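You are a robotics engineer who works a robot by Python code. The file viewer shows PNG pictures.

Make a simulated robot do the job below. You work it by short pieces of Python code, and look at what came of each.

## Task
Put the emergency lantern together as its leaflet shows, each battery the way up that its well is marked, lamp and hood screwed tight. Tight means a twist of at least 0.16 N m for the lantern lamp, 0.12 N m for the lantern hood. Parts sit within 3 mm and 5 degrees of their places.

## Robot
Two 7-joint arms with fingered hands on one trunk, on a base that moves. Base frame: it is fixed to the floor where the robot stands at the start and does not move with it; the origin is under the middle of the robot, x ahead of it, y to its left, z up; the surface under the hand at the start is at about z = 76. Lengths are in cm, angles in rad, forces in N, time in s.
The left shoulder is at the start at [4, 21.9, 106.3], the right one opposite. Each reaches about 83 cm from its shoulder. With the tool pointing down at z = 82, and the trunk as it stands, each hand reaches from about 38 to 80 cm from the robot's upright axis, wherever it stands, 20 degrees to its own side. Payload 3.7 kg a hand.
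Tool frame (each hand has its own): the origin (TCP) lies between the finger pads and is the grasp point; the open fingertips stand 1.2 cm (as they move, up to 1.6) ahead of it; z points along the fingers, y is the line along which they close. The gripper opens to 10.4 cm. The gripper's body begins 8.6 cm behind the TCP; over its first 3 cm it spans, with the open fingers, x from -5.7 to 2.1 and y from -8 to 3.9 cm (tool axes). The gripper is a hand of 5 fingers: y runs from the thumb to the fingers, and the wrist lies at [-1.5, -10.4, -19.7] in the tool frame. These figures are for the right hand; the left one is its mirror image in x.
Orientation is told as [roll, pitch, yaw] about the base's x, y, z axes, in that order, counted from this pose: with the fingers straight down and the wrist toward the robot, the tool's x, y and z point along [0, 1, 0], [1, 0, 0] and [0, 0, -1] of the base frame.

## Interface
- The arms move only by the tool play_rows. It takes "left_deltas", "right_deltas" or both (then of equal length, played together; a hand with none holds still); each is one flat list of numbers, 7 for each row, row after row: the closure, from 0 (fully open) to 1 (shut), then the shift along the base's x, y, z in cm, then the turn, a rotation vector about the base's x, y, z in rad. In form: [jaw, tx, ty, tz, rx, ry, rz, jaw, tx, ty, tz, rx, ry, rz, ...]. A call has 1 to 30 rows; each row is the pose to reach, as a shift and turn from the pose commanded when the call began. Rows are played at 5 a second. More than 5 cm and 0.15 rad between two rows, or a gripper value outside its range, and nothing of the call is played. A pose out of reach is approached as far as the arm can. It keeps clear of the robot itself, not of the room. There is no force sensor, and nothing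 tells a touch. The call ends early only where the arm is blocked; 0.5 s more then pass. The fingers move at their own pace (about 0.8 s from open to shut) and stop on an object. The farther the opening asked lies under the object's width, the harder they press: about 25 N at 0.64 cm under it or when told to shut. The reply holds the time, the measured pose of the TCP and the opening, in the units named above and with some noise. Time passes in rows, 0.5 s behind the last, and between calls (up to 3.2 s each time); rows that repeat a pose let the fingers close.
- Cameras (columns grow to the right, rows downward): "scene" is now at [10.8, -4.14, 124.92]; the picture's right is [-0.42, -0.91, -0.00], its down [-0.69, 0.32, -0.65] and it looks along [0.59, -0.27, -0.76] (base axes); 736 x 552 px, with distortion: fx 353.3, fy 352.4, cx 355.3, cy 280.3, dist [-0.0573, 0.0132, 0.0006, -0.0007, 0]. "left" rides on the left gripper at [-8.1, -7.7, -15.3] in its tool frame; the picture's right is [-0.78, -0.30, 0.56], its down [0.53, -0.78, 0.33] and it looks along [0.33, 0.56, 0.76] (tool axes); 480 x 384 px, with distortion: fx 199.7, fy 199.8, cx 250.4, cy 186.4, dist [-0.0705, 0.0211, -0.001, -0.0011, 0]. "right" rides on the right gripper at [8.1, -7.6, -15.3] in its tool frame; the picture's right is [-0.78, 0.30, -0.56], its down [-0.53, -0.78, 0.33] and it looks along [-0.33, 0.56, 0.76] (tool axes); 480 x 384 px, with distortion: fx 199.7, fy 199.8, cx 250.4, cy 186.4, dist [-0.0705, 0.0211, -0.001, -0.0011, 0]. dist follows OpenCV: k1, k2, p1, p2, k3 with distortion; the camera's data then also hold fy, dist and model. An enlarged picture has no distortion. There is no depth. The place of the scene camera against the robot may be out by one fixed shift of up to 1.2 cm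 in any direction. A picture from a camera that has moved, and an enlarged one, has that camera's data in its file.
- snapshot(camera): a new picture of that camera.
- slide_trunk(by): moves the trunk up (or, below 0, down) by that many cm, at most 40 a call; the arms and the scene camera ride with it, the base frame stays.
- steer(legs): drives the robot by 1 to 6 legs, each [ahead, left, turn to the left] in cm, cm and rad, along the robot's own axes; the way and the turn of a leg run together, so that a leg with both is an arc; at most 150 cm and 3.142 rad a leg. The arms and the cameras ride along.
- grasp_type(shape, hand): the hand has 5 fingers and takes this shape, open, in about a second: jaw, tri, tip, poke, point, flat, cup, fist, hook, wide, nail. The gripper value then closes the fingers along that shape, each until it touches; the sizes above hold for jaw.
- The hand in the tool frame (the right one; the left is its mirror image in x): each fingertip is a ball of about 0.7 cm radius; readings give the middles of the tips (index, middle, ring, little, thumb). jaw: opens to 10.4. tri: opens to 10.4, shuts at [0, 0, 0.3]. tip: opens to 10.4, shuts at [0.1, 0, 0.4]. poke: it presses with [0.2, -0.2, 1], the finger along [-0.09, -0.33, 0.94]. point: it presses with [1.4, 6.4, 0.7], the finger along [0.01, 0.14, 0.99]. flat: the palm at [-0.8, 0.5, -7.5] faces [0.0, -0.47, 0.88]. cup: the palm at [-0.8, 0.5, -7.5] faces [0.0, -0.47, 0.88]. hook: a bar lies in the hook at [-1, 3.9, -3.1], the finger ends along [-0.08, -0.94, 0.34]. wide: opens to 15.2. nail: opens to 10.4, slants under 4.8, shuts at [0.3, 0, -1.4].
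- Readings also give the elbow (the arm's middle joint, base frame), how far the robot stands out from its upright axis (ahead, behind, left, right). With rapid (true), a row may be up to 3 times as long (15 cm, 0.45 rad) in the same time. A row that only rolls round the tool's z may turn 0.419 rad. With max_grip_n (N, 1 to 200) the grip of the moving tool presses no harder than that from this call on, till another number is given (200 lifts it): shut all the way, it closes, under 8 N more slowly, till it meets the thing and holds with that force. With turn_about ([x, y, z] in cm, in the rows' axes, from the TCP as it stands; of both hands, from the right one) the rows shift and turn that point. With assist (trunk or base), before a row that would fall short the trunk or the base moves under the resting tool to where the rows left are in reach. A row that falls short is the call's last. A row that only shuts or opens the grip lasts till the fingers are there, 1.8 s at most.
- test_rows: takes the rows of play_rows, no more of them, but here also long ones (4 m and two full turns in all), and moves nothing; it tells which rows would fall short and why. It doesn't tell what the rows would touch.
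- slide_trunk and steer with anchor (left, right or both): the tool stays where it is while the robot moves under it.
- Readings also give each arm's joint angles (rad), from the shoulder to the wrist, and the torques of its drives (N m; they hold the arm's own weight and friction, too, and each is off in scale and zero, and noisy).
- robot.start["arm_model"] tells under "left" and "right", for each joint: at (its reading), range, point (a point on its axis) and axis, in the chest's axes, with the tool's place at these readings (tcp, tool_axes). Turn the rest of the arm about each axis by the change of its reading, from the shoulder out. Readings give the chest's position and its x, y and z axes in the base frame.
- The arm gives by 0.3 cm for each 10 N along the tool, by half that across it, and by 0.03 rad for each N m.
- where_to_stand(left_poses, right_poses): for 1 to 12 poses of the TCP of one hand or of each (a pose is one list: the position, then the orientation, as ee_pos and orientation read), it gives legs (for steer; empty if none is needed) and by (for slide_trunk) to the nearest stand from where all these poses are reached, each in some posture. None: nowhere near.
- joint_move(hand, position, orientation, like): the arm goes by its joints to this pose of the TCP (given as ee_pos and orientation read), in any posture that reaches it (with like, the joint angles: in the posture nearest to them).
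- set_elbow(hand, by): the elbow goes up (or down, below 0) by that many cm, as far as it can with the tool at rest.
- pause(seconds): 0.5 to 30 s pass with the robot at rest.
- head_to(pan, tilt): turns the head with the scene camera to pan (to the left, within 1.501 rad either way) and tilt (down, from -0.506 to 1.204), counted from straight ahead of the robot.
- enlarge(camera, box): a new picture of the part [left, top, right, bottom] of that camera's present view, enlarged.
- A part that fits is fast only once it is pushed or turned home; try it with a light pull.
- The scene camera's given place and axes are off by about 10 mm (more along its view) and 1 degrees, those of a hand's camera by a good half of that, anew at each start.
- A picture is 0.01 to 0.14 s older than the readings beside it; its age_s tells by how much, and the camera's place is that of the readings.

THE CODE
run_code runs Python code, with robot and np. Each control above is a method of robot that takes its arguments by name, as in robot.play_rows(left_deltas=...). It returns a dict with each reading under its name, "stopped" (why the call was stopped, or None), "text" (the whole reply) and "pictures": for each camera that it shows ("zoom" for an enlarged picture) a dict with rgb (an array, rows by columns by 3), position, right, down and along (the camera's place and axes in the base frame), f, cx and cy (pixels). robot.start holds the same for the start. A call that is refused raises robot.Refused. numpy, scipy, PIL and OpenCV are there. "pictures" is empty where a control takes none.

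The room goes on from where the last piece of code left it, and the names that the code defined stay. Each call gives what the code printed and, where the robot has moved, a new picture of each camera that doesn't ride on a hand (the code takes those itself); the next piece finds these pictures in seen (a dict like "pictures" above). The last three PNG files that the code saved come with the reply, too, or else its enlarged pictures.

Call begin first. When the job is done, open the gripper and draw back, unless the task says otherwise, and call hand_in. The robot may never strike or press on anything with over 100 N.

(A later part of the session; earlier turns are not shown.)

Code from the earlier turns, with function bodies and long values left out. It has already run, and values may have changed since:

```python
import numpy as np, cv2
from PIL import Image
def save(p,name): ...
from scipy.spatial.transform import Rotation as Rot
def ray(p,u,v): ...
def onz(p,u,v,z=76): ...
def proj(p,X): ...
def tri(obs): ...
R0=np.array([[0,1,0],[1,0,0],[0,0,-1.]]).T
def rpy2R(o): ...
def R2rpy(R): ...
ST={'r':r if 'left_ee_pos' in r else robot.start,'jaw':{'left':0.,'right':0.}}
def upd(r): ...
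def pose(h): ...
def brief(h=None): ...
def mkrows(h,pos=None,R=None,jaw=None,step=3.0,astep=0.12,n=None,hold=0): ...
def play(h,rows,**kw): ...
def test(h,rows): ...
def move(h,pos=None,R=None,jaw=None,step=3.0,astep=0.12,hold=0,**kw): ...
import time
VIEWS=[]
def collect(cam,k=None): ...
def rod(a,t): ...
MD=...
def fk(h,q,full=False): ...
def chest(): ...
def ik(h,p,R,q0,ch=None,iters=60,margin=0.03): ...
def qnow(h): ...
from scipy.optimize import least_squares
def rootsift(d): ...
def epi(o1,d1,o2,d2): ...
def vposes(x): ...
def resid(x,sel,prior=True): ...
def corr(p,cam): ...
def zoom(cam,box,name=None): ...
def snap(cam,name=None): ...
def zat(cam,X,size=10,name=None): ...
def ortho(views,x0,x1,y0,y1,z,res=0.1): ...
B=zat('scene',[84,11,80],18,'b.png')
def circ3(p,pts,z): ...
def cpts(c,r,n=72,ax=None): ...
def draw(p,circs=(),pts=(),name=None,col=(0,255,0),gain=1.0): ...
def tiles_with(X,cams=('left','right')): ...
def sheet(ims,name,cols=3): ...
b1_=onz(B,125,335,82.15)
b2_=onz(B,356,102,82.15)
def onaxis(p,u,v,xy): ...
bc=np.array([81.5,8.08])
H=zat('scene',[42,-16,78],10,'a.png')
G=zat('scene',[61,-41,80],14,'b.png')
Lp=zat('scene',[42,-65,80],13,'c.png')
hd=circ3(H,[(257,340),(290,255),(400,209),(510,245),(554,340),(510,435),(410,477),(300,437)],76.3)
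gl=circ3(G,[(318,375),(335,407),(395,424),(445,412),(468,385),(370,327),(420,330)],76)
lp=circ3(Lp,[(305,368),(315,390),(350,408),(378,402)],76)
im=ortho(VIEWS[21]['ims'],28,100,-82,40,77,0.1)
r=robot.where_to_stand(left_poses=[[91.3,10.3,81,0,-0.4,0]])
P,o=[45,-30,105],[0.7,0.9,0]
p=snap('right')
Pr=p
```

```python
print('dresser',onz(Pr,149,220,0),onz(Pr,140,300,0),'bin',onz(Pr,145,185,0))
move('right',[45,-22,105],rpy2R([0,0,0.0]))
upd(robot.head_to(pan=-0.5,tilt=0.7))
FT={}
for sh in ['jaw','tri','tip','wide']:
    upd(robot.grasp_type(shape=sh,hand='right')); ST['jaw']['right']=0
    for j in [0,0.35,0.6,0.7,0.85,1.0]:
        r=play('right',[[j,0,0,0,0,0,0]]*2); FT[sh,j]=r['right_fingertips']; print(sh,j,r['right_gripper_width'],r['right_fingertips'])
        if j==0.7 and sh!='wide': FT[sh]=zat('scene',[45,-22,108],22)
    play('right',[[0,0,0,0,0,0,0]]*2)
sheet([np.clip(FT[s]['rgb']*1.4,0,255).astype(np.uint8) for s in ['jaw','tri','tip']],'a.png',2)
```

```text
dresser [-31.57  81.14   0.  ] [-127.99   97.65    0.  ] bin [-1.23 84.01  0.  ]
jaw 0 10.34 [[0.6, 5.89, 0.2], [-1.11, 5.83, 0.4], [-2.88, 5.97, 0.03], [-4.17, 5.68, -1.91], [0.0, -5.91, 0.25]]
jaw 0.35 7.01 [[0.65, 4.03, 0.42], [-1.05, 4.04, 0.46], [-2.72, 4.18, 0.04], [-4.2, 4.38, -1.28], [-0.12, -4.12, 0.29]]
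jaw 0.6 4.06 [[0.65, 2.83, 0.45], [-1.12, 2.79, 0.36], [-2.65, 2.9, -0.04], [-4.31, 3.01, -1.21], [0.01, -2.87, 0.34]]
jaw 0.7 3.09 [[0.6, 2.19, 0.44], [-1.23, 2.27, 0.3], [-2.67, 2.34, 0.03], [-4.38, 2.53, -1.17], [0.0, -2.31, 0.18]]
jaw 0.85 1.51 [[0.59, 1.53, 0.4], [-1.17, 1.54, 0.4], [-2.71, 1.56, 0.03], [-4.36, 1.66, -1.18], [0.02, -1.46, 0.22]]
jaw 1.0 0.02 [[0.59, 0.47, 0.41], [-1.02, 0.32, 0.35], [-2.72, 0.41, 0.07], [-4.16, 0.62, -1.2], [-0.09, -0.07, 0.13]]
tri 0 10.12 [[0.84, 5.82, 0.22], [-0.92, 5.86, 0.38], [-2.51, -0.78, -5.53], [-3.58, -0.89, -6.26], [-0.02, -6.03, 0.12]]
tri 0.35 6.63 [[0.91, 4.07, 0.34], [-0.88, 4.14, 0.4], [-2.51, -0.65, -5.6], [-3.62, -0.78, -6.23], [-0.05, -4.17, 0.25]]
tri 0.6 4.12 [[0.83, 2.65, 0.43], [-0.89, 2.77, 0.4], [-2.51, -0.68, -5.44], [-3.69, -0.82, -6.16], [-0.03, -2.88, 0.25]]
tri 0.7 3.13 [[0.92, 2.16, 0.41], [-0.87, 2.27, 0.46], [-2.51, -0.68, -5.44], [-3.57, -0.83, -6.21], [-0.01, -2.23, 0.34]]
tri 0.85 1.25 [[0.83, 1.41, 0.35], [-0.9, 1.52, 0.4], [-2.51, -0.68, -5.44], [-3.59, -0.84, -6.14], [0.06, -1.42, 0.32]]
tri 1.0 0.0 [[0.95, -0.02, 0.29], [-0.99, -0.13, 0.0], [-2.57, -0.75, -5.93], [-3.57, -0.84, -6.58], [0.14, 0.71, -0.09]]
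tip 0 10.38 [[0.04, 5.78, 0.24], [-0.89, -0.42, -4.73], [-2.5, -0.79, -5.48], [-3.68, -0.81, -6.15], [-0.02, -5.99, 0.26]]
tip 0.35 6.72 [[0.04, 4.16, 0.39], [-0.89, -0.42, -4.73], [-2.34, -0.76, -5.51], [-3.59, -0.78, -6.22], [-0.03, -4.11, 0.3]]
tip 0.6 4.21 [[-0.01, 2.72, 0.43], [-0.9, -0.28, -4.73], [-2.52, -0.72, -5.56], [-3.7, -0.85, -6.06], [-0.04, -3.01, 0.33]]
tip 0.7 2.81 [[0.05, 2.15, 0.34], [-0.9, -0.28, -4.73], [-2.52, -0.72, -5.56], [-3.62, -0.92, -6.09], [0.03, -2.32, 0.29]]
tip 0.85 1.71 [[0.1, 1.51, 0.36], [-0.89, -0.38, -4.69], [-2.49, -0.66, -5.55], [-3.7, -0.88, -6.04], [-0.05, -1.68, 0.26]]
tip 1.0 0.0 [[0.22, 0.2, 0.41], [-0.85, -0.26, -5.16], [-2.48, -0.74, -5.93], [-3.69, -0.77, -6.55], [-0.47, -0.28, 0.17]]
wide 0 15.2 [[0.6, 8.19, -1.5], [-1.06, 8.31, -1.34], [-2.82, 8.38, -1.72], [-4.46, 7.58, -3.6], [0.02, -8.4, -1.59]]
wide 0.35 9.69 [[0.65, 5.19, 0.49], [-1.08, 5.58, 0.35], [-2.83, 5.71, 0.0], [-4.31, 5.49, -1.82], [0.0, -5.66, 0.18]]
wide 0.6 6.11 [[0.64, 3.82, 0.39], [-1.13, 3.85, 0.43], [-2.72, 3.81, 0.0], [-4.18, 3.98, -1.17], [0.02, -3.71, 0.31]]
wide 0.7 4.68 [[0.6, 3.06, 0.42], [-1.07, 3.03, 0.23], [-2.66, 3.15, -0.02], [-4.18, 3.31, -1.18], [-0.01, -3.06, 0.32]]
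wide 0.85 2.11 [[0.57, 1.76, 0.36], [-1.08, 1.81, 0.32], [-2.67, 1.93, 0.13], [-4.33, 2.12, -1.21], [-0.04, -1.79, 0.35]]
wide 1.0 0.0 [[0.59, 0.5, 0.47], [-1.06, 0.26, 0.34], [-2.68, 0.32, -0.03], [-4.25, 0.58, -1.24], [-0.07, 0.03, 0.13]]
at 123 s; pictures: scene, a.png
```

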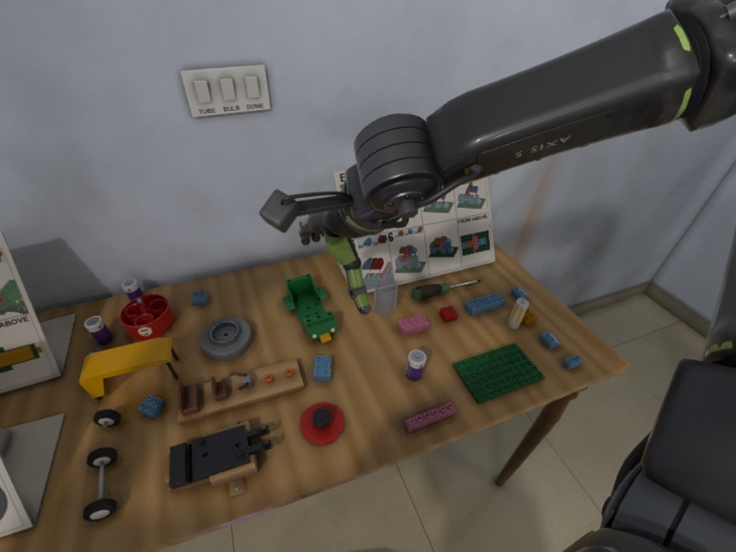

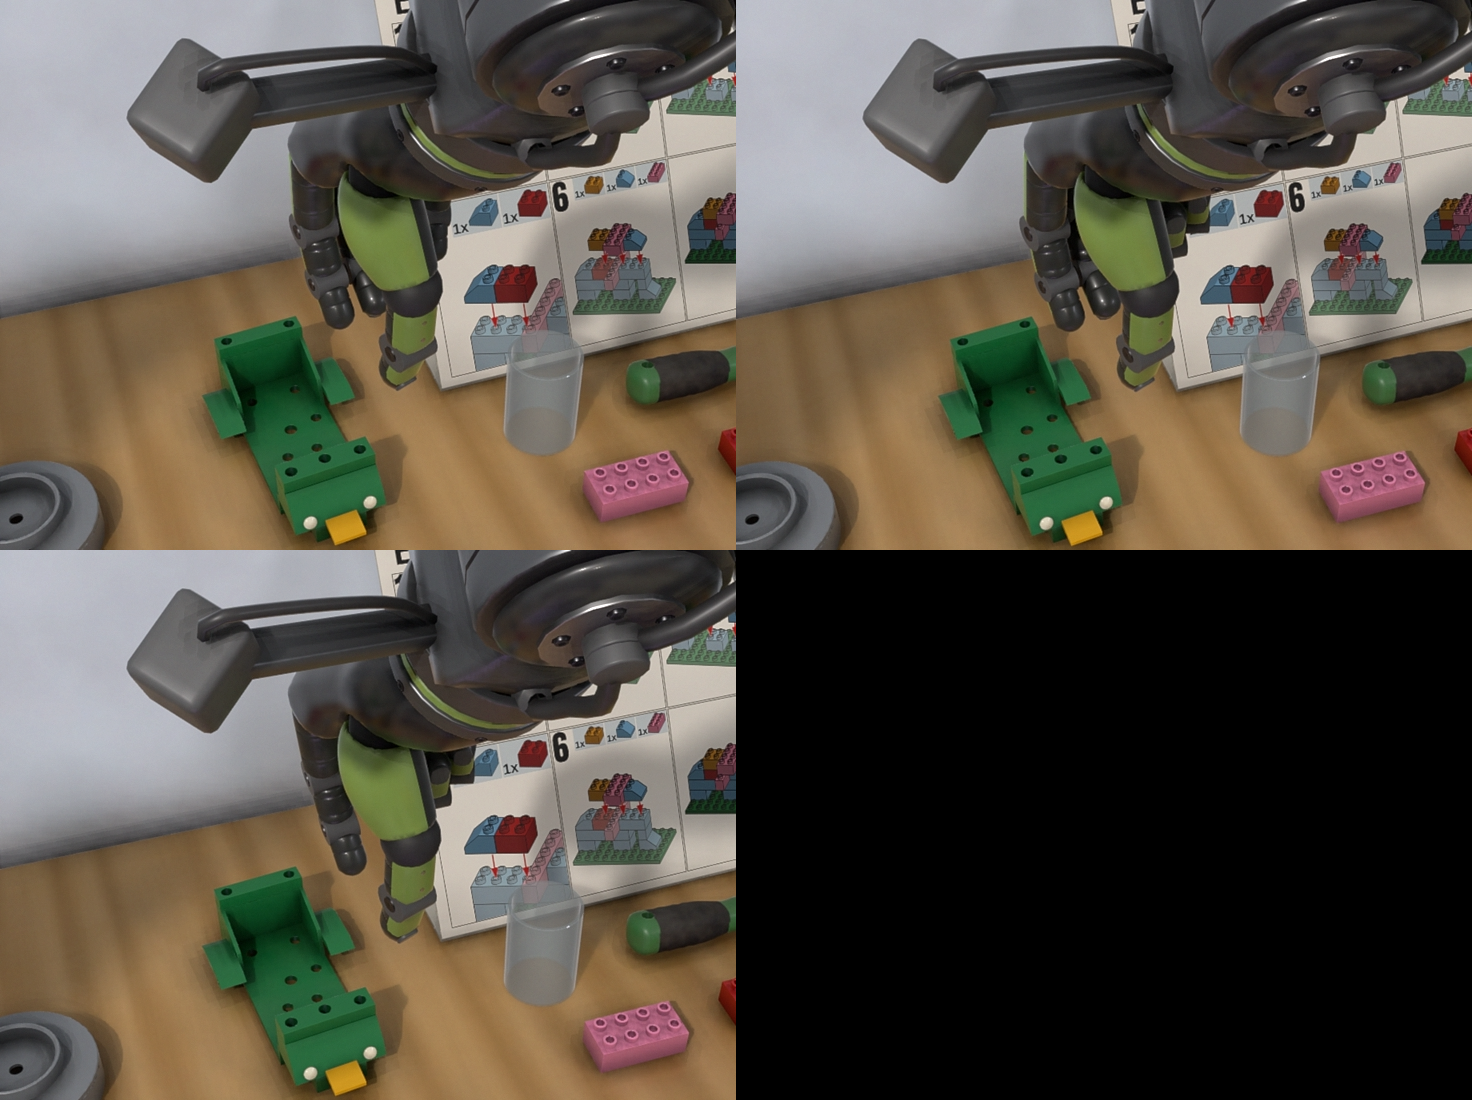

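```python
upd(robot.grasp_type(shape='tri',hand='right'));upd(robot.grasp_type(shape='tri',hand='left'));ST['jaw']={'left':0,'right':0}
rng=np.random.default_rng(0)
def margin(h,q): m=MD[h]['rng'];return float(np.minimum(q-m[:,0],m[:,1]-q).min())
def chat(x,y,z,hd=0): return (np.array([x,y,z],float),Rot.from_rotvec([0,0,hd]).as_matrix())
def elbow(h,q,ch=None):
    c,Rc=ch or chest();return Rc@fk(h,q,True)[2][3]+c
def sols(h,p,R,ch=None,n=30):
    out=[];m=MD[h]['rng']
    for i in range(n):
        q,ok=ik(h,p,R,rng.uniform(m[:,0],m[:,1]),ch,iters=40,margin=0.1)
        if ok: out.append(q)
    return sorted(out,key=lambda q:-margin(h,q))
def Rz(a): return Rot.from_rotvec([0,0,a]).as_matrix()
def Rv(v): return Rot.from_rotvec(v).as_matrix()
def yawrange(h,p,q,R,ch):
    out=[]
    for s in (1,-1):
        qq=q.copy();a=0
        while abs(a)<6:
            q2,ok=ik(h,p,Rz(a+s*0.1)@R,qq,ch,iters=20,margin=0.08)
            if not ok or np.abs(q2-qq).max()>0.45:break
            qq=q2;a+=s*0.1
        out.append(round(a,1))
    return out
t=time.time()
for ch in [chat(-3,-28,110),chat(-3,-15,118),chat(0,-10,106)]:
    print('chest',ch[0])
    for q in sols('right',[44,-28,89],R0,ch,24)[:9]: print(q,round(margin('right',q),2),elbow('right',q,ch),yawrange('right',[44,-28,89],q,R0,ch))
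print(time.time()-t)
```

```text
chest [ -3. -28. 110.]
[ 1.67  0.34 -1.72  1.91 -2.17  1.45 -1.49] 0.56 [ 31.3  -58.47 112.89] [1.0, -5.2]
[ 1.62  0.35 -1.67  1.91  0.94 -1.49  1.62] 0.52 [ 31.35 -58.63 111.57] [3.7, -2.0]
[ 2.03  0.21 -2.11  1.91 -1.98  1.1  -1.29] 0.45 [ 29.46 -54.8  123.02] [1.0, -5.2]
[ 1.33  0.33 -1.36  1.91 -2.39  1.71 -1.71] 0.3 [ 30.74 -58.21 103.28] [1.0, -5.2]
[ 1.32  0.33 -1.35  1.91  0.74 -1.72  1.42] 0.29 [ 30.7  -58.18 103.11] [3.7, -2.0]
[ 2.32 -0.03 -2.44  1.91  1.32 -0.72  2.02] 0.12 [ 25.17 -47.38 130.44] [3.7, -2.0]
[ 1.04  0.22 -1.04  1.91 -2.66  1.9  -1.99] 0.11 [ 28.42 -55.02  95.16] [1.0, -5.2]
[ 1.03  0.21 -1.02  1.91 -2.68  1.91 -2.  ] 0.1 [ 28.27 -54.79  94.81] [1.0, -5.2]
[ 2.33 -0.06 -2.47  1.91  1.33 -0.69  2.03] 0.1 [ 24.75 -46.68 130.83] [3.7, -2.0]
chest [ -3. -15. 118.]
[ 1.15  0.75 -1.41  2.07  0.62 -1.42  1.32] 0.45 [ 23.38 -57.03 108.5 ] [3.8, -1.7]
[ 1.86  0.59 -2.27  2.07  0.78 -1.02  1.82] 0.3 [ 27.21 -53.25 124.77] [3.8, -1.9]
[ 1.89  0.58 -2.3   2.07  0.78 -0.99  1.85] 0.26 [ 27.3  -52.77 125.5 ] [3.8, -1.9]
[ 1.98  0.5  -2.42  2.07 -2.36  0.91 -1.2 ] 0.15 [ 27.6  -50.81 128.01] [0.9, -5.2]
[ 1.99  0.49 -2.44  2.07  0.78 -0.9   1.96] 0.13 [ 27.63 -50.42 128.44] [3.8, -1.9]
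chest [  0. -10. 106.]
[ 2.15  0.89 -2.15  2.25  1.11 -1.13  1.48] 0.26 [ 22.25 -55.32 116.91] [3.8, -2.0]
[ 2.28  0.82 -2.31  2.25  1.13 -1.02  1.54] 0.26 [ 21.88 -53.99 119.93] [3.8, -2.0]
[ 1.36  0.95 -1.22  2.25  0.97 -1.57  1.22] 0.26 [ 23.59 -56.43 102.55] [3.8, -2.0]
[-0.8   2.36  0.76  2.25 -2.    0.97 -1.57] 0.21 [ 21.69 -53.17 121.39] [0.7, -0.6]
[ 2.33  0.79 -2.36  2.25  1.14 -0.98  1.56] 0.2 [ 21.74 -53.38 121.03] [3.8, -2.0]
[ 2.35  0.77 -2.4   2.25 -2.    0.96 -1.56] 0.17 [ 21.64 -52.95 121.75] [0.7, -5.3]
[ 0.91  0.73 -0.67  2.25  0.77 -1.88  0.96] 0.13 [ 24.17 -51.91  92.26] [3.8, -2.0]
[ 0.89  0.71 -0.65  2.26  0.76 -1.89  0.95] 0.12 [ 24.18 -51.65  91.9 ] [3.8, -2.0]
[ 0.89  0.71 -0.64  2.25  0.75 -1.9   0.94] 0.11 [ 24.19 -51.47  91.66] [3.8, -2.0]
3.2474756240844727
at 125 s; pictures: scene
```

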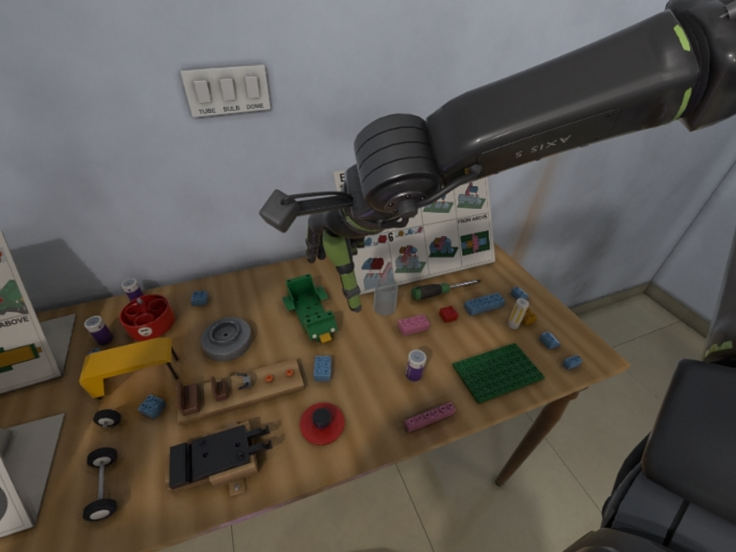

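```python
move('right',[48,-28,120],R0);brief('right')
P=[55,-22,112]
q,ok=ik('right',P,R0,[1.9,0.35,-1.67,1.6,1.2,-1.49,1.4]);print(q,ok,elbow('right',q))
def jmove(h,P,R,like=None):
    kw={} if like is None else dict(like=[float(a) for a in like])
    r=upd(robot.joint_move(hand=h,position=[float(a) for a in P],orientation=[float(a) for a in R2rpy(R)],**kw));return r
q0=qnow('right');c,Rc=chest()
for s in np.linspace(0,1,7):
    pp,RR,PP,_=fk('right',q0+(q-q0)*s,True);print(pp+c,PP[3]+c,PP[5]+c)
try:
    r=jmove('right',P,R0,q);brief('right');print(r['text'][:200])
except robot.Refused as e: print('refused',e)
```

```text
right t 127.0 pos [47.99, -27.97, 119.98] rpy [0.0, 0.0, -0.003] w 10.34 q [-0.372, 2.258, 0.707, 1.826, -1.316, 1.098, -2.409] stopped None
[ 1.93  0.86 -1.63  1.73  1.34 -1.33  0.9 ] True [ 24.81 -44.46 126.06]
[ 48.04 -27.77 120.12] [ 13.11 -45.34 137.51] [ 37.53 -29.23 139.81]
[ 49.07 -28.97 129.6 ] [  5.76 -49.88 132.89] [ 33.14 -41.41 139.18]
[ 50.67 -39.43 139.42] [  3.24 -52.64 125.47] [ 31.07 -48.68 133.89]
[ 54.48 -50.76 136.17] [  6.17 -53.38 118.78] [ 33.72 -49.21 127.98]
[ 61.17 -47.56 124.38] [ 12.9  -52.11 116.  ] [ 39.22 -43.4  125.63]
[ 62.35 -32.82 115.51] [ 20.24 -49.01 118.65] [ 43.58 -33.66 127.65]
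[ 55.01 -22.   112.05] [ 24.8  -44.47 126.07] [ 44.55 -23.52 131.76]
right t 131.7 pos [54.91, -22.09, 112.06] rpy [0.001, 0.005, -0.004] w 10.34 q [1.88, 0.86, -1.55, 1.731, 1.316, -1.381, 0.895] stopped None
time: 131.7
left_ee_pos: [36.18, 36.16, 127.88]
left_orientation: [0.0, -0.002, -0.003]
left_gripper_width: 10.21
left_shape: tri
left_fingertips: [[-0.79, 5.9, 0.26], [0.9, 5.93, 0.45], [2.45, -0.72,
at 132 s; pictures: scene
```

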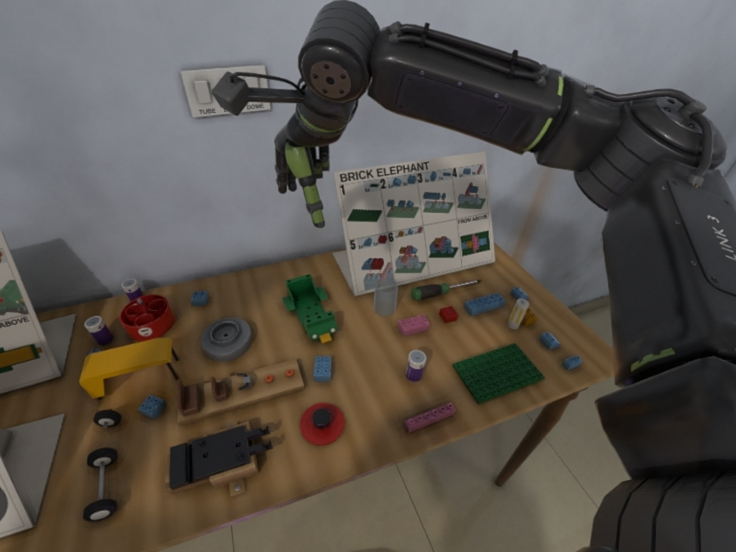

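```python
def tilt(yaw,az,th):
    # tool down with given yaw, then fingers lean toward azimuth az by th
    return Rv(th*np.array([np.sin(az),-np.cos(az),0]))@Rz(yaw)@R0
Rb2=tilt(1.41,-0.16,0.55);print(Rb2)
T={'base':([81.5,8.08,82],tilt(0.4,0,0)),'b1':([81.42,17.97,81.3],tilt(0.6,0,0)),'b2':([91.26,10.25,81.3],Rb2),'b2up':([88,10.25,92],Rb2),'deck':([67.66,-6.35,77.7],tilt(0.3,0,0))}
for ch in [chat(20,15,112),chat(24,15,112),chat(24,15,106),chat(24,20,110),chat(22,12,110,0.25)]:
    print(ch[0])
    for k,(P,R) in T.items():
        q,ok=ik('right',P,R,qnow('right'),ch);print(' ',k,ok,q,round(margin('right',q),2),elbow('right',q,ch))
```

```text
[[-0.84  0.16  0.52]
 [ 0.14  0.99 -0.08]
 [-0.52  0.   -0.85]]
[ 20.  15. 112.]
  base True [ 1.44  0.44 -1.71  1.33  1.1  -0.81  0.7 ] 0.84 [ 53.13 -18.5  108.15]
  b1 True [ 1.42  0.19 -1.7   1.11  1.22 -0.77  0.48] 0.6 [ 54.98 -10.96 107.17]
  b2 True [ 1.33  0.18 -1.55  0.68  1.83 -0.62 -1.33] 0.59 [ 54.55 -10.63 104.77]
  b2up True [ 1.53  0.37 -1.59  1.09  1.65 -0.71 -0.92] 0.77 [ 54.12 -16.43 110.97]
  deck True [ 1.34  1.02 -1.79  1.95  0.72 -0.79  1.01] 0.56 [ 41.5  -32.81 107.61]
[ 24.  15. 112.]
  base True [ 1.45  0.52 -1.73  1.53  0.99 -0.86  0.86] 0.83 [ 56.13 -20.82 108.43]
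  b1 True [ 1.44  0.28 -1.73  1.34  1.09 -0.8   0.69] 0.68 [ 58.6  -13.49 107.62]
  b2 True [ 1.41  0.34 -1.74  1.03  1.7  -0.48 -0.99] 0.74 [ 57.97 -15.45 106.81]
  b2up True [ 1.58  0.48 -1.67  1.34  1.53 -0.66 -0.7 ] 0.88 [ 56.97 -19.52 112.17]
  deck True [ 1.33  1.1  -1.82  2.1   0.62 -0.84  1.1 ] 0.41 [ 43.46 -34.1  107.75]
[ 24.  15. 106.]
  base True [ 1.55  0.54 -1.68  1.58  1.1  -0.96  0.81] 0.89 [ 56.04 -21.45 105.28]
  b1 True [ 1.53  0.3  -1.67  1.4   1.17 -0.9   0.65] 0.7 [ 58.73 -14.19 104.59]
  b2 True [ 1.49  0.38 -1.67  1.11  1.64 -0.6  -0.91] 0.78 [ 57.95 -16.64 103.37]
  b2up True [ 1.64  0.48 -1.58  1.34  1.57 -0.79 -0.71] 0.88 [ 56.88 -19.54 108.27]
  deck True [ 1.45  1.15 -1.76  2.18  0.81 -0.93  1.  ] 0.33 [ 42.57 -34.86 104.05]
[ 24.  20. 110.]
  base True [ 1.48  0.66 -1.71  1.59  1.07 -0.86  0.74] 0.86 [ 54.08 -19.53 107.42]
  b1 True [ 1.47  0.42 -1.71  1.45  1.14 -0.81  0.61] 0.82 [ 57.42 -12.95 106.74]
  b2 True [ 1.41  0.47 -1.67  1.1   1.74 -0.55 -1.09] 0.87 [ 56.68 -14.27 105.27]
  b2up True [ 1.58  0.59 -1.61  1.38  1.61 -0.72 -0.83] 0.96 [ 55.27 -17.86 110.42]
  deck True [ 1.37  1.25 -1.8   2.09  0.78 -0.76  0.89] 0.42 [ 39.45 -31.22 107.35]
[ 22.  12. 110.]
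  base True [ 1.49  0.79 -1.72  1.69  0.95 -0.94  0.99] 0.82 [ 59.21 -22.84 107.85]
  b1 True [ 1.47  0.54 -1.72  1.5   1.03 -0.88  0.83] 0.85 [ 61.92 -15.39 107.05]
  b2 True [ 1.48  0.65 -1.8   1.26  1.49 -0.46 -0.66] 0.77 [ 60.97 -18.69 107.27]
  b2up True [ 1.62  0.76 -1.67  1.51  1.4  -0.71 -0.51] 0.9 [ 59.71 -21.97 111.25]
  deck True [ 1.37  1.36 -1.86  2.25  0.57 -0.91  1.23] 0.26 [ 46.65 -35.77 107.9 ]
at 132 s; pictures: none, as the robot has not moved
```

```python
upd(robot.head_to(pan=-0.05,tilt=0.85))
r=upd(robot.steer(legs=[[10,15,0]]));print(r['stopped'],r['robot x, y, heading'],r['time'])
r=upd(robot.steer(legs=[[10,0,0]]));print(r['stopped'],r['robot x, y, heading'],r['time'],r['chest position']);brief()
B=zat('scene',[84,11,80],18)
draw(B,[[*b1_[:2],82,1.65],[*b2_[:2],82,1.65],[*bc,80.55,5.2]],[[*bc,83.9]],'a.png')
```

```text
None [10.34, 15.26, 0.002] 135.1
None [19.65, 14.54, 0.001] 136.9 [20.24, 15.04, 118.25]
left t 136.9 pos [56.3, 50.97, 127.69] rpy [-0.004, 0.001, -0.006] w 10.21 q [2.442, 1.29, -1.487, 1.869, -1.417, 1.834, -2.539] stopped None
right t 136.9 pos [74.93, -7.13, 111.98] rpy [-0.001, 0.007, -0.004] w 10.34 q [1.88, 0.86, -1.548, 1.733, 1.314, -1.381, 0.895] stopped None
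at 137 s; pictures: scene, a.png
```

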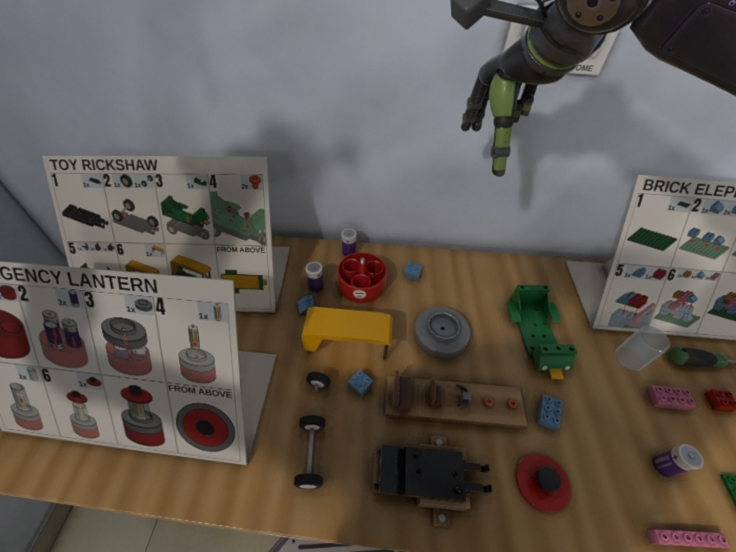

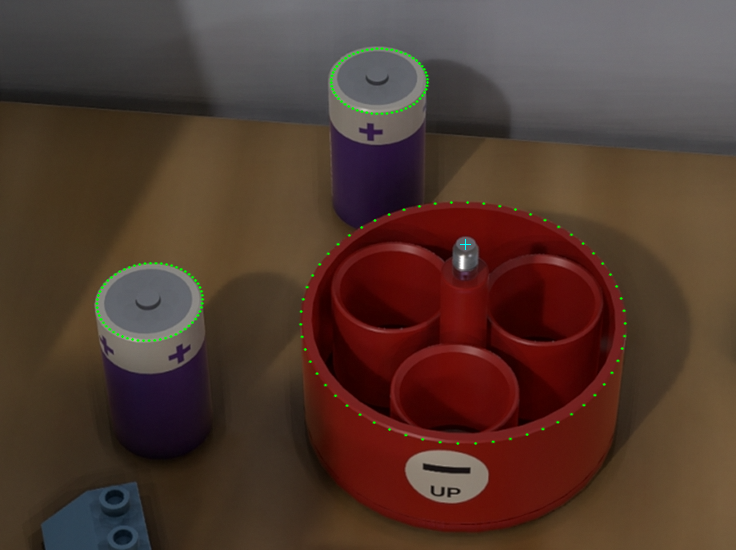

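```python
def goto(h,P,R=None,jaw=None,step=3.0,astep=0.12,tol=0.06,n=2,**kw):
    if R is None: R=pose(h)[1]
    r=move(h,P,R,jaw,step,astep,**kw)
    for i in range(n):
        if r['stopped']: break
        p,Ra=pose(h)
        if np.linalg.norm(p-P)<tol and Rot.from_matrix(R@Ra.T).magnitude()<0.006: break
        r=move(h,P,R,None,step,astep)
    return r
def rel(h,d=(0,0,0),rv=(0,0,0),jaw=None,step=1.0,astep=0.1,hold=0,**kw):
    d=np.array(d,float);rv=np.array(rv,float);n=max(1,int(np.ceil(max(np.linalg.norm(d)/step,np.linalg.norm(rv)/astep)-1e-9)))
    j=ST['jaw'][h] if jaw is None else jaw
    rows=[[j,*(d*i/n),*(rv*i/n)] for i in range(1,n+1)];rows+=[rows[-1]]*hold
    r=play(h,rows,**kw)
    if r['stopped']: print('STOPPED',r['stopped'])
    return r
def grip(h,j,f=None,n=2):
    kw={} if f is None else dict(max_grip_n=float(f))
    r=play(h,[[j,0,0,0,0,0,0]]*n,**kw);return r
def tips(h):
    p,R=pose(h);return (R@np.array(ST['r'][h+'_fingertips']).T).T+p
def drawtips(p,im,h,idx=(0,1,4)):
    for X in tips(h)[list(idx)]:
        u,v=proj(p,X);dep=(X-p['position'])@p['along'];cv2.circle(im,(int(round(u)),int(round(v))),int(round(0.7*p['f']/dep)),(0,200,255),1,cv2.LINE_AA)
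    return im
def look(X,size=12,circs=(),pts=(),cams=('scene','right'),hands=(),name='a.png',gain=1.3):
    ps={};ims=[]
    for c in cams:
        p=zat(c,X,size);ps[c]=p;im=draw(p,circs,pts,gain=gain)
        for h in hands: drawtips(p,im,h)
        ims.append(im)
    sheet(ims,name,3);return ps
def jw(w): return float(np.clip(1-w/10.4,0,1))
upd(robot.slide_trunk(by=-4))
Rg=tilt(0.6,0,0)
goto('right',[78,2,96],Rg,jaw=jw(4.0));goto('right',[81.5,8.08,86.5],Rg,step=2);brief('right')
ps=look([81.5,8.08,84],14,[[*bc,80.55,5.2]],[[*bc,83.9]],hands=['right'])
```

```text
right t 144.0 pos [81.5, 7.99, 86.46] rpy [0.0, 0.007, 0.597] w 3.95 q [1.433, 0.466, -1.614, 1.299, 1.283, -0.82, 0.33] stopped None
at 144 s; pictures: scene, a.png
```

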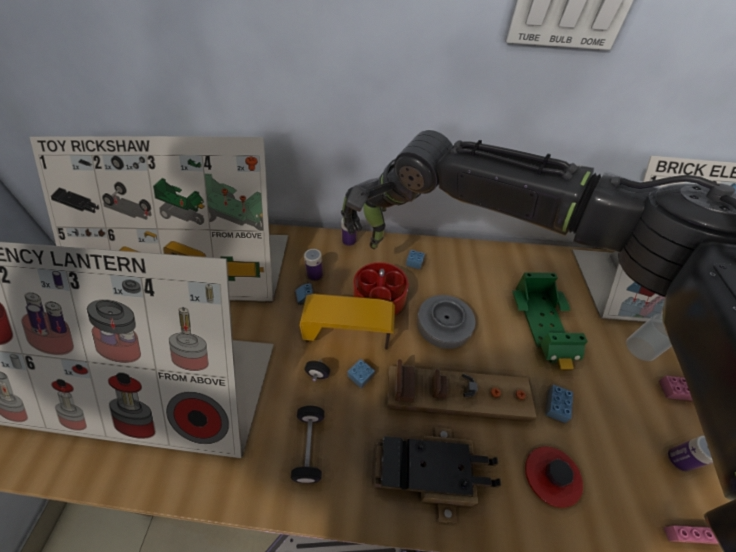

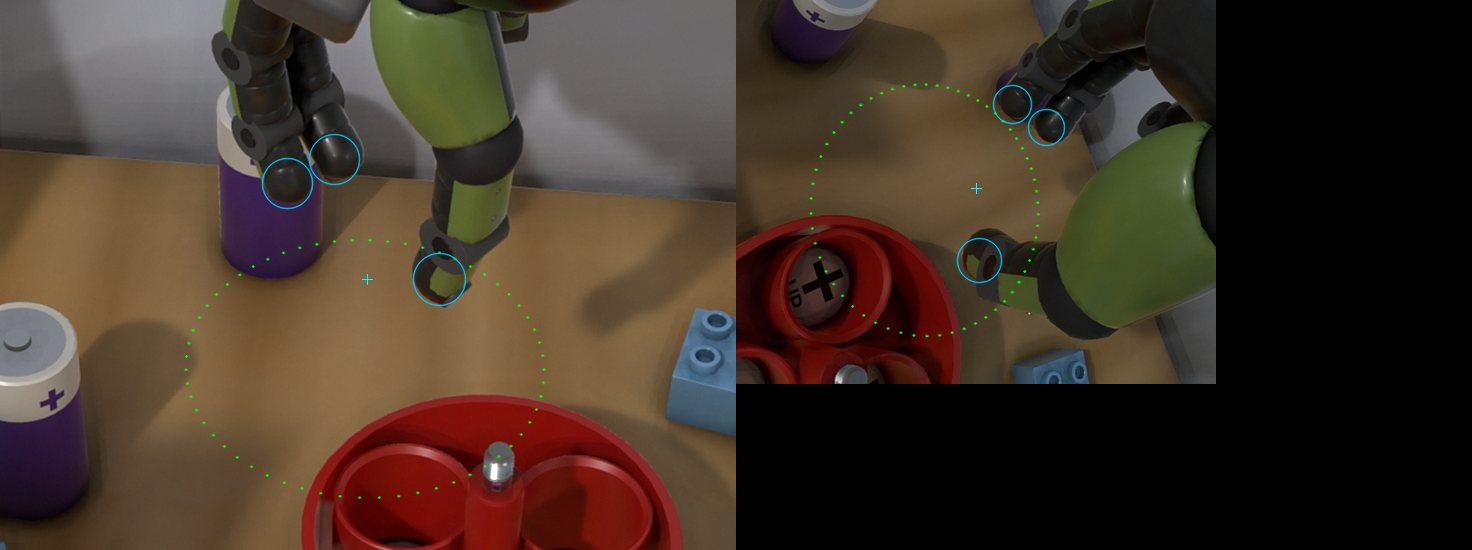

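```python
print(ST['r']['text'])
X=tri([(ps['scene'],499,449),(ps['right'],851-736,372)]);print(X)
bc2=X[0][:2]
ps=look([*bc2,79],24,[[*bc2,80.55,5.2],[*bc2,76,5.2],[*b1_[:2],82,1.65],[*b2_[:2],82,1.65],[67.66,-6.35,78.35,5.2]],[[*bc2,83.9]],hands=['right'])
p=zat('right',[*bc2,78],12);draw(p,name='b.png',gain=1.8)
p=zat('scene',[70,6,78],45)
im1=ortho([p],55,95,-15,25,82,0.06);im0=ortho(VIEWS[20]['ims'],55,95,-15,25,82,0.06);sheet([im0,im1],'c.png')
```

```text
time: 144.0
left_ee_pos: [56.2, 51.08, 123.73]
left_orientation: [-0.004, -0.001, -0.006]
left_gripper_width: 10.21
left_shape: tri
left_fingertips: [[-0.79, 5.9, 0.26], [0.9, 5.93, 0.45], [2.45, -0.72, -5.59], [3.7, -0.75, -6.26], [-0.06, -6.01, 0.23]]
left_joint angles: [2.442, 1.297, -1.496, 1.878, -1.419, 1.824, -2.538]
left_joint torques: [5.83, -8.11, 5.2, -1.79, -0.39, -0.4, -0.04]
left_elbow: [30.37, 66.69, 122.93]
right_ee_pos: [81.5, 7.99, 86.46]
right_orientation: [0.0, 0.007, 0.597]
right_gripper_width: 3.95
right_shape: tri
right_fingertips: [[0.88, 2.72, 0.43], [-0.77, 2.7, 0.41], [-2.52, -0.67, -5.45], [-3.59, -0.81, -6.07], [0.04, -2.88, 0.35]]
right_joint angles: [1.433, 0.466, -1.614, 1.299, 1.283, -0.82, 0.33]
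right_joint torques: [18.56, 0.74, 8.57, 0.74, 0.08, 0.81, 0.08]
right_elbow: [52.42, -19.25, 110.38]
right joints allow a turn about the tool's z of: [1.92, -1.047]
trunk travel left (down, up): [-38.5, 8.6]
robot x, y, heading: [19.63, 14.54, 0.001]
stands out: [67.8, 35.4, 58.7, 41.0]
chest position: [20.12, 15.09, 114.45]
chest axes: [[1.0, -0.0019, -0.0019], [0.0019, 1.0, -0.0013], [0.0019, 0.0013, 1.0]]
head pan, tilt: [-0.052, 0.85]
(array([74.88,  5.28, 83.83]), [0.18, 0.18])
at 144 s; pictures: a.png, b.png, c.png
```

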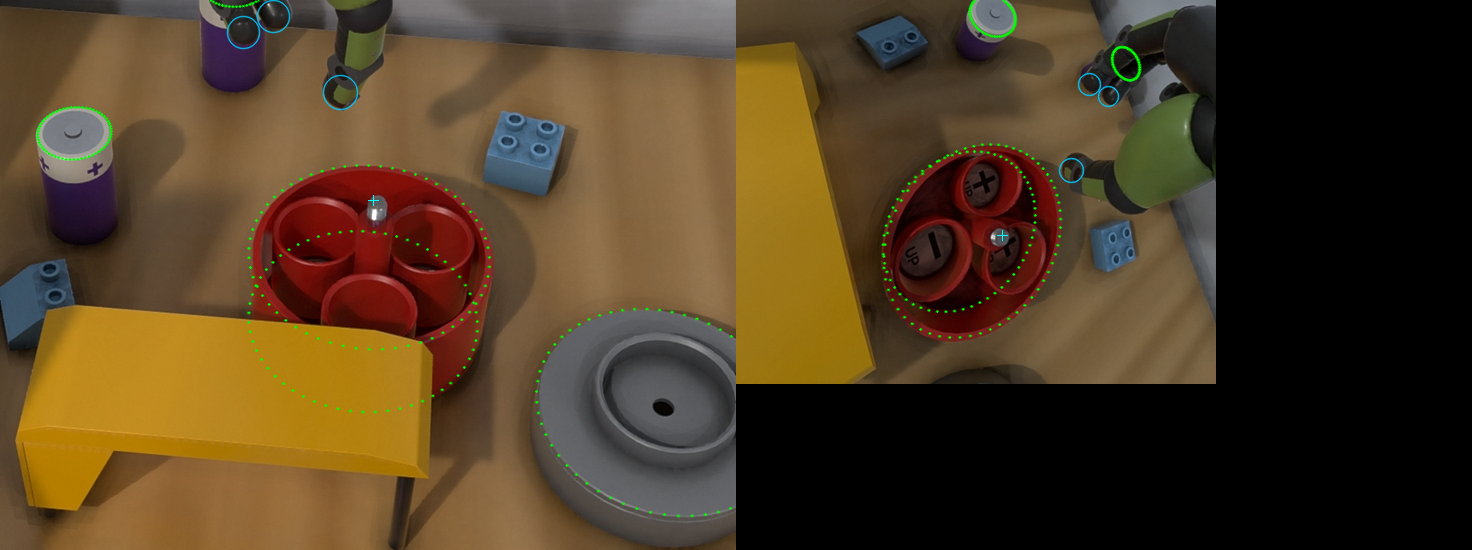

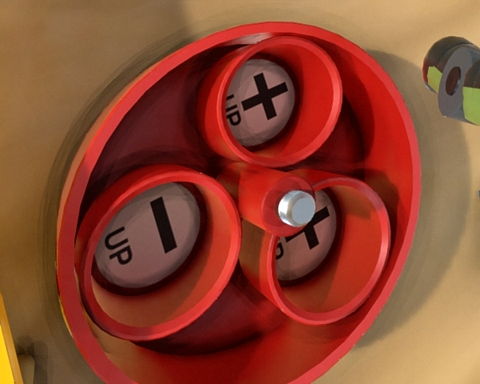

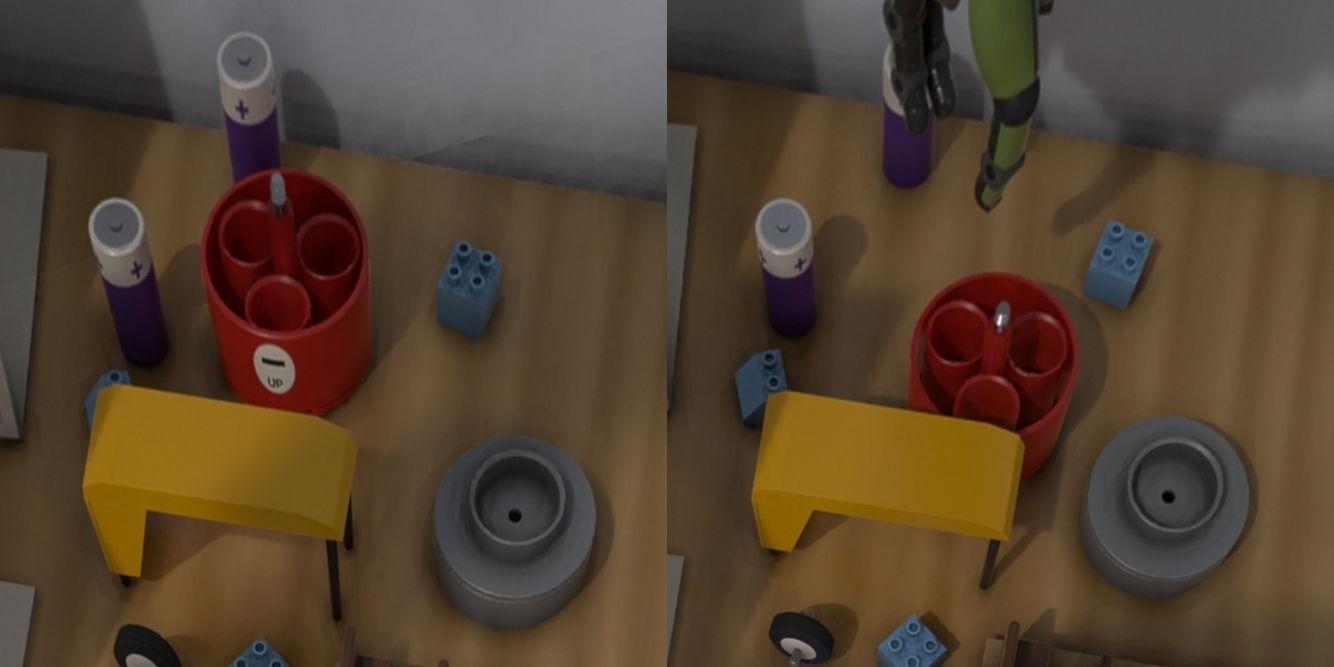

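```python
from scipy.ndimage import map_coordinates,gaussian_filter
def snapfit(pics,circs,x0,free=(0,1),ws=(0.35,0.2,0.1),n=120,arc=None,verbose=True):
    # circs: list of (dz, r, mode); mode 'all','near','far'; x=[cx,cy,cz,dr,ax,ay]
    x=np.zeros(6);x[:len(x0)]=x0;free=list(free)
    a=np.linspace(0,2*np.pi,n,endpoint=False);U=np.c_[np.cos(a),np.sin(a),0*a]
    ims=[gaussian_filter(np.asarray(p['rgb']).astype(float),(1,1,0)) for p in pics]
    def pts(x,c,Uc):
        R=Rv([-x[5],x[4],0]);return x[:3]+(Uc*(c[1]+x[3])+[0,0,c[0]])@R.T
    for w in ws:
        obs=[]
        for p,im in zip(pics,ims):
            sc=p['f']/((x[:3]-p['position'])@p['along']);W=max(2.5,w*sc)
            for c in circs:
                uv=proj(p,pts(x,c,U));tg=np.roll(uv,-1,0)-np.roll(uv,1,0);nr=np.c_[tg[:,1],-tg[:,0]];nr/=np.linalg.norm(nr,axis=1,keepdims=True)
                s=np.arange(-W,W+.01,0.25);Q=uv[:,None]+nr[:,None]*s[None,:,None]
                val=np.stack([map_coordinates(im[...,k],[Q[...,1],Q[...,0]],order=1,mode='nearest') for k in range(3)],-1)
                g=np.linalg.norm(np.gradient(val,axis=1),axis=2)*4;g=gaussian_filter(g,(0,1.5))
                k=(g*np.exp(-0.5*(s/W/1.0)**2)).argmax(1);gm=g[np.arange(n),k]
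                ok=(gm>1.5)&(k>0)&(k<len(s)-1)&(uv[:,0]>3)&(uv[:,1]>3)&(uv[:,0]<im.shape[1]-4)&(uv[:,1]<im.shape[0]-4)
                v=p['position']-x[:3];v=v[:2]/np.linalg.norm(v[:2]);f=U[:,:2]@v
                md=c[2] if len(c)>2 else 'all'
                if md=='near': ok&=f>0.05
                if md=='far': ok&=f<-0.05
                if ok.sum()>1: obs.append((p,c,U[ok],Q[np.arange(n),k][ok],nr[ok],sc))
        def res(y):
            xx=x.copy();xx[free]=y
            return np.concatenate([((proj(p,pts(xx,c,Uc))-q)*nn).sum(1)/sc for p,c,Uc,q,nn,sc in obs])
        s=least_squares(res,x[free],loss='cauchy',f_scale=w/4);x[free]=s.x
    if verbose: print('fit',x.round(3),'n',len(s.fun),'med',np.median(np.abs(s.fun)).round(3))
    return x
p=zat('scene',[*bc2,80],13);p2=zat('right',[*bc2,80],14)
for pp in ([p],[p2]): x=snapfit(pp,[(4.55,5.2,'far')],[*bc2,76])
x=snapfit([p,p2],[(4.55,5.2,'far')],[*bc2,76],free=(0,1,2,3))
bc2=snapfit([p,p2],[(4.55,5.2,'far')],[*bc2,76])[:2]
goto('right',[*bc2,87.5],Rg,step=2);goto('right',[*bc2,85.0],Rg,step=1);brief('right')
ps=look([*bc2,82],14,[[*bc2,80.55,5.2]],[[*bc2,83.9]],hands=['right'])
```

```text
fit [74.83  5.12 76.    0.    0.    0.  ] n 58 med 0.004
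fit [74.85  5.47 76.    0.    0.    0.  ] n 58 med 0.034
fit [75.03  5.21 75.94 -0.14  0.    0.  ] n 114 med 0.024
fit [74.81  5.47 76.    0.    0.    0.  ] n 98 med 0.029
right t 149.0 pos [74.72, 5.57, 85.04] rpy [0.001, -0.005, 0.607] w 3.95 q [1.401, 0.667, -1.646, 1.655, 1.094, -0.817, 0.55] stopped None
at 149 s; pictures: scene, a.png
```

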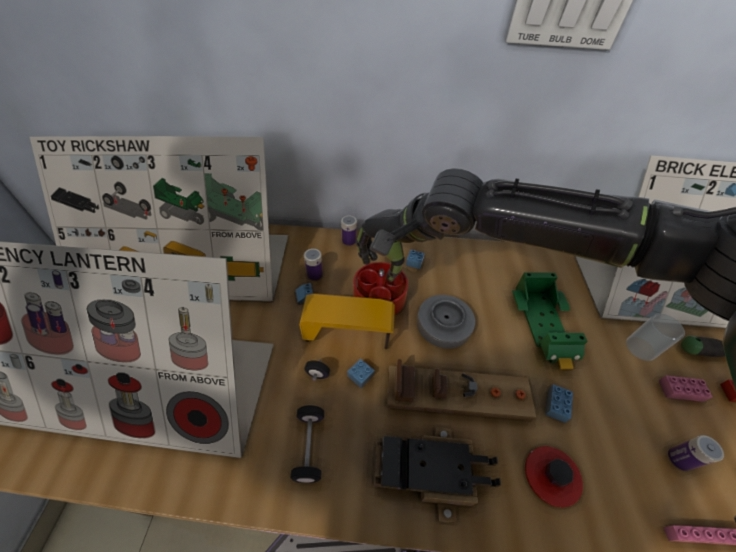

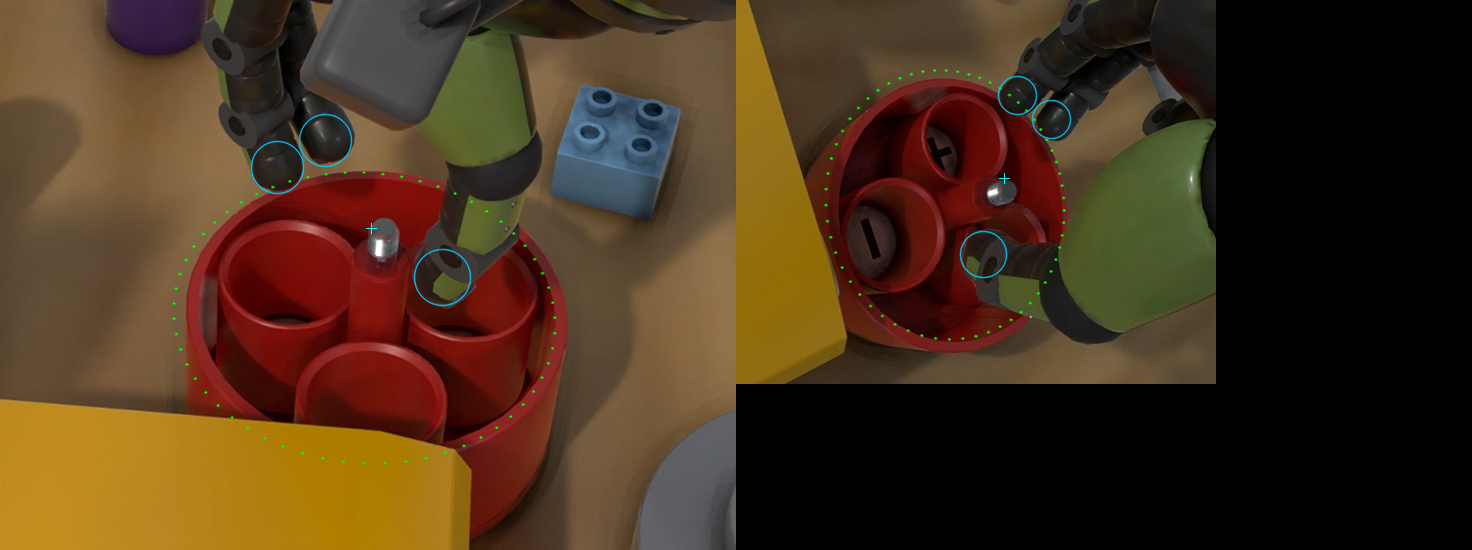

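```python
bc2=np.array([74.83,5.12])
goto('right',[*bc2,84.5],Rg,step=1);goto('right',[*bc2,82.1],Rg,step=1);brief('right')
r=grip('right',1.0,15,3);brief('right');print(r['right_fingertips'])
tq0=np.array(r['right_joint torques'])
r=rel('right',[0,0,1.5],step=0.5);brief('right');print(np.array(r['right_joint torques'])-tq0)
ps=look([*bc2,82],14,[[*bc2,82.05,5.2]],[[*bc2,85.4]],hands=['right'])
```

```text
right t 152.7 pos [74.76, 5.12, 82.08] rpy [-0.005, -0.002, 0.599] w 3.95 q [1.344, 0.66, -1.655, 1.623, 1.037, -0.778, 0.562] stopped None
right t 154.8 pos [74.77, 5.12, 82.1] rpy [-0.003, -0.003, 0.599] w 0.28 q [1.344, 0.66, -1.655, 1.623, 1.037, -0.778, 0.562] stopped None
[[0.85, 0.85, 0.44], [-1.01, 0.61, 0.25], [-2.45, -0.73, -5.99], [-3.6, -0.67, -6.54], [-0.07, -1.33, 0.28]]
right t 155.9 pos [74.76, 5.04, 83.65] rpy [-0.005, -0.002, 0.599] w 0.24 q [1.368, 0.67, -1.642, 1.642, 1.063, -0.805, 0.553] stopped None
[ 1.29 -0.14  0.75 -0.35  0.01  0.16  0.01]
at 156 s; pictures: scene, a.png
```

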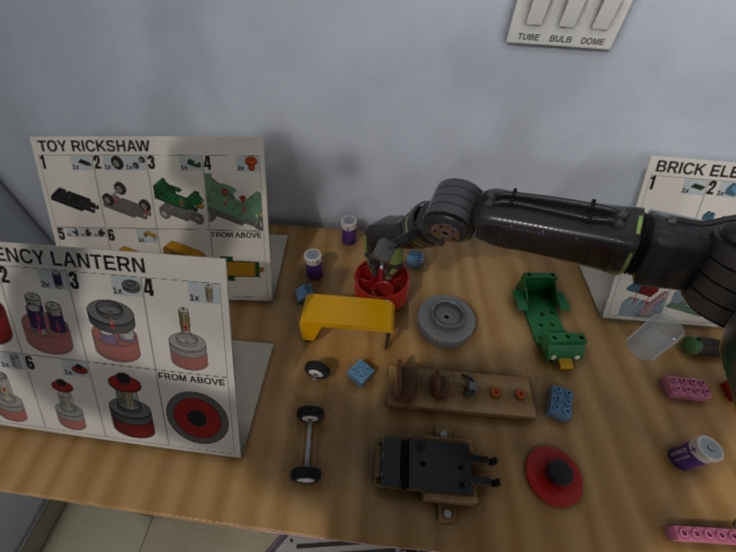

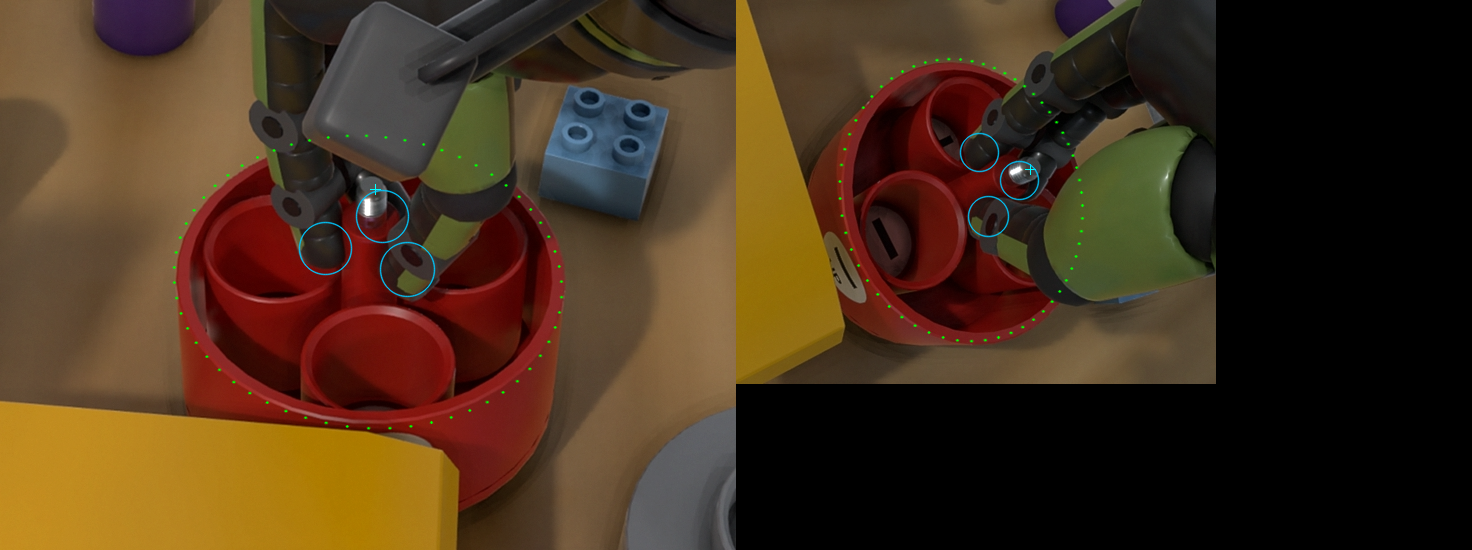

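```python
def fitcircle3d(obs,r,x0):
    # obs: list of (pic,[(u,v),..]); fit centre and tilt of a circle of radius r
    def res(x):
        ax=np.array([x[3],x[4],1.]);ax/=np.linalg.norm(ax);out=[]
        for p,pts in obs:
            for u,v in pts:
                o,d=ray(p,u,v);X=o+d*((x[:3]-o)@ax)/(d@ax);out.append(np.linalg.norm(X-x[:3])-r)
        return np.array(out)
    s=least_squares(res,np.array(x0,float));return s.x,np.abs(s.fun).max()
x,e=fitcircle3d([(ps['scene'],[(177,285),(195,215),(240,168),(535,200),(562,280),(530,365),(450,412),(370,424),(260,396),(200,345)]),(ps['right'],[(950-736,65),(880-736,98),(845-736,170),(850-736,260),(890-736,320),(970-736,342),(1020-736,325),(1020-736,85)])],5.2,[*bc2,81.5,0,0]);print(x,e)
r=rel('right',[1.5,0,2.5],step=0.7);r=upd(robot.pause(seconds=2));brief('right');print(r['right_fingertips'])
ps=look(pose('right')[0]-[0,0,2],16,hands=['right'])
```

```text
[74.85  5.01 82.09  0.    0.03] 0.28600762921085643
right t 159.3 pos [76.31, 5.1, 85.93] rpy [-0.005, -0.002, 0.599] w 0.2 q [1.415, 0.649, -1.63, 1.595, 1.145, -0.826, 0.492] stopped None
[[1.08, 0.74, 0.52], [-0.86, 0.63, 0.28], [-2.5, -0.41, -6.39], [-3.74, -0.59, -7.13], [0.0, -1.24, 0.33]]
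at 159 s; pictures: scene, a.png
```

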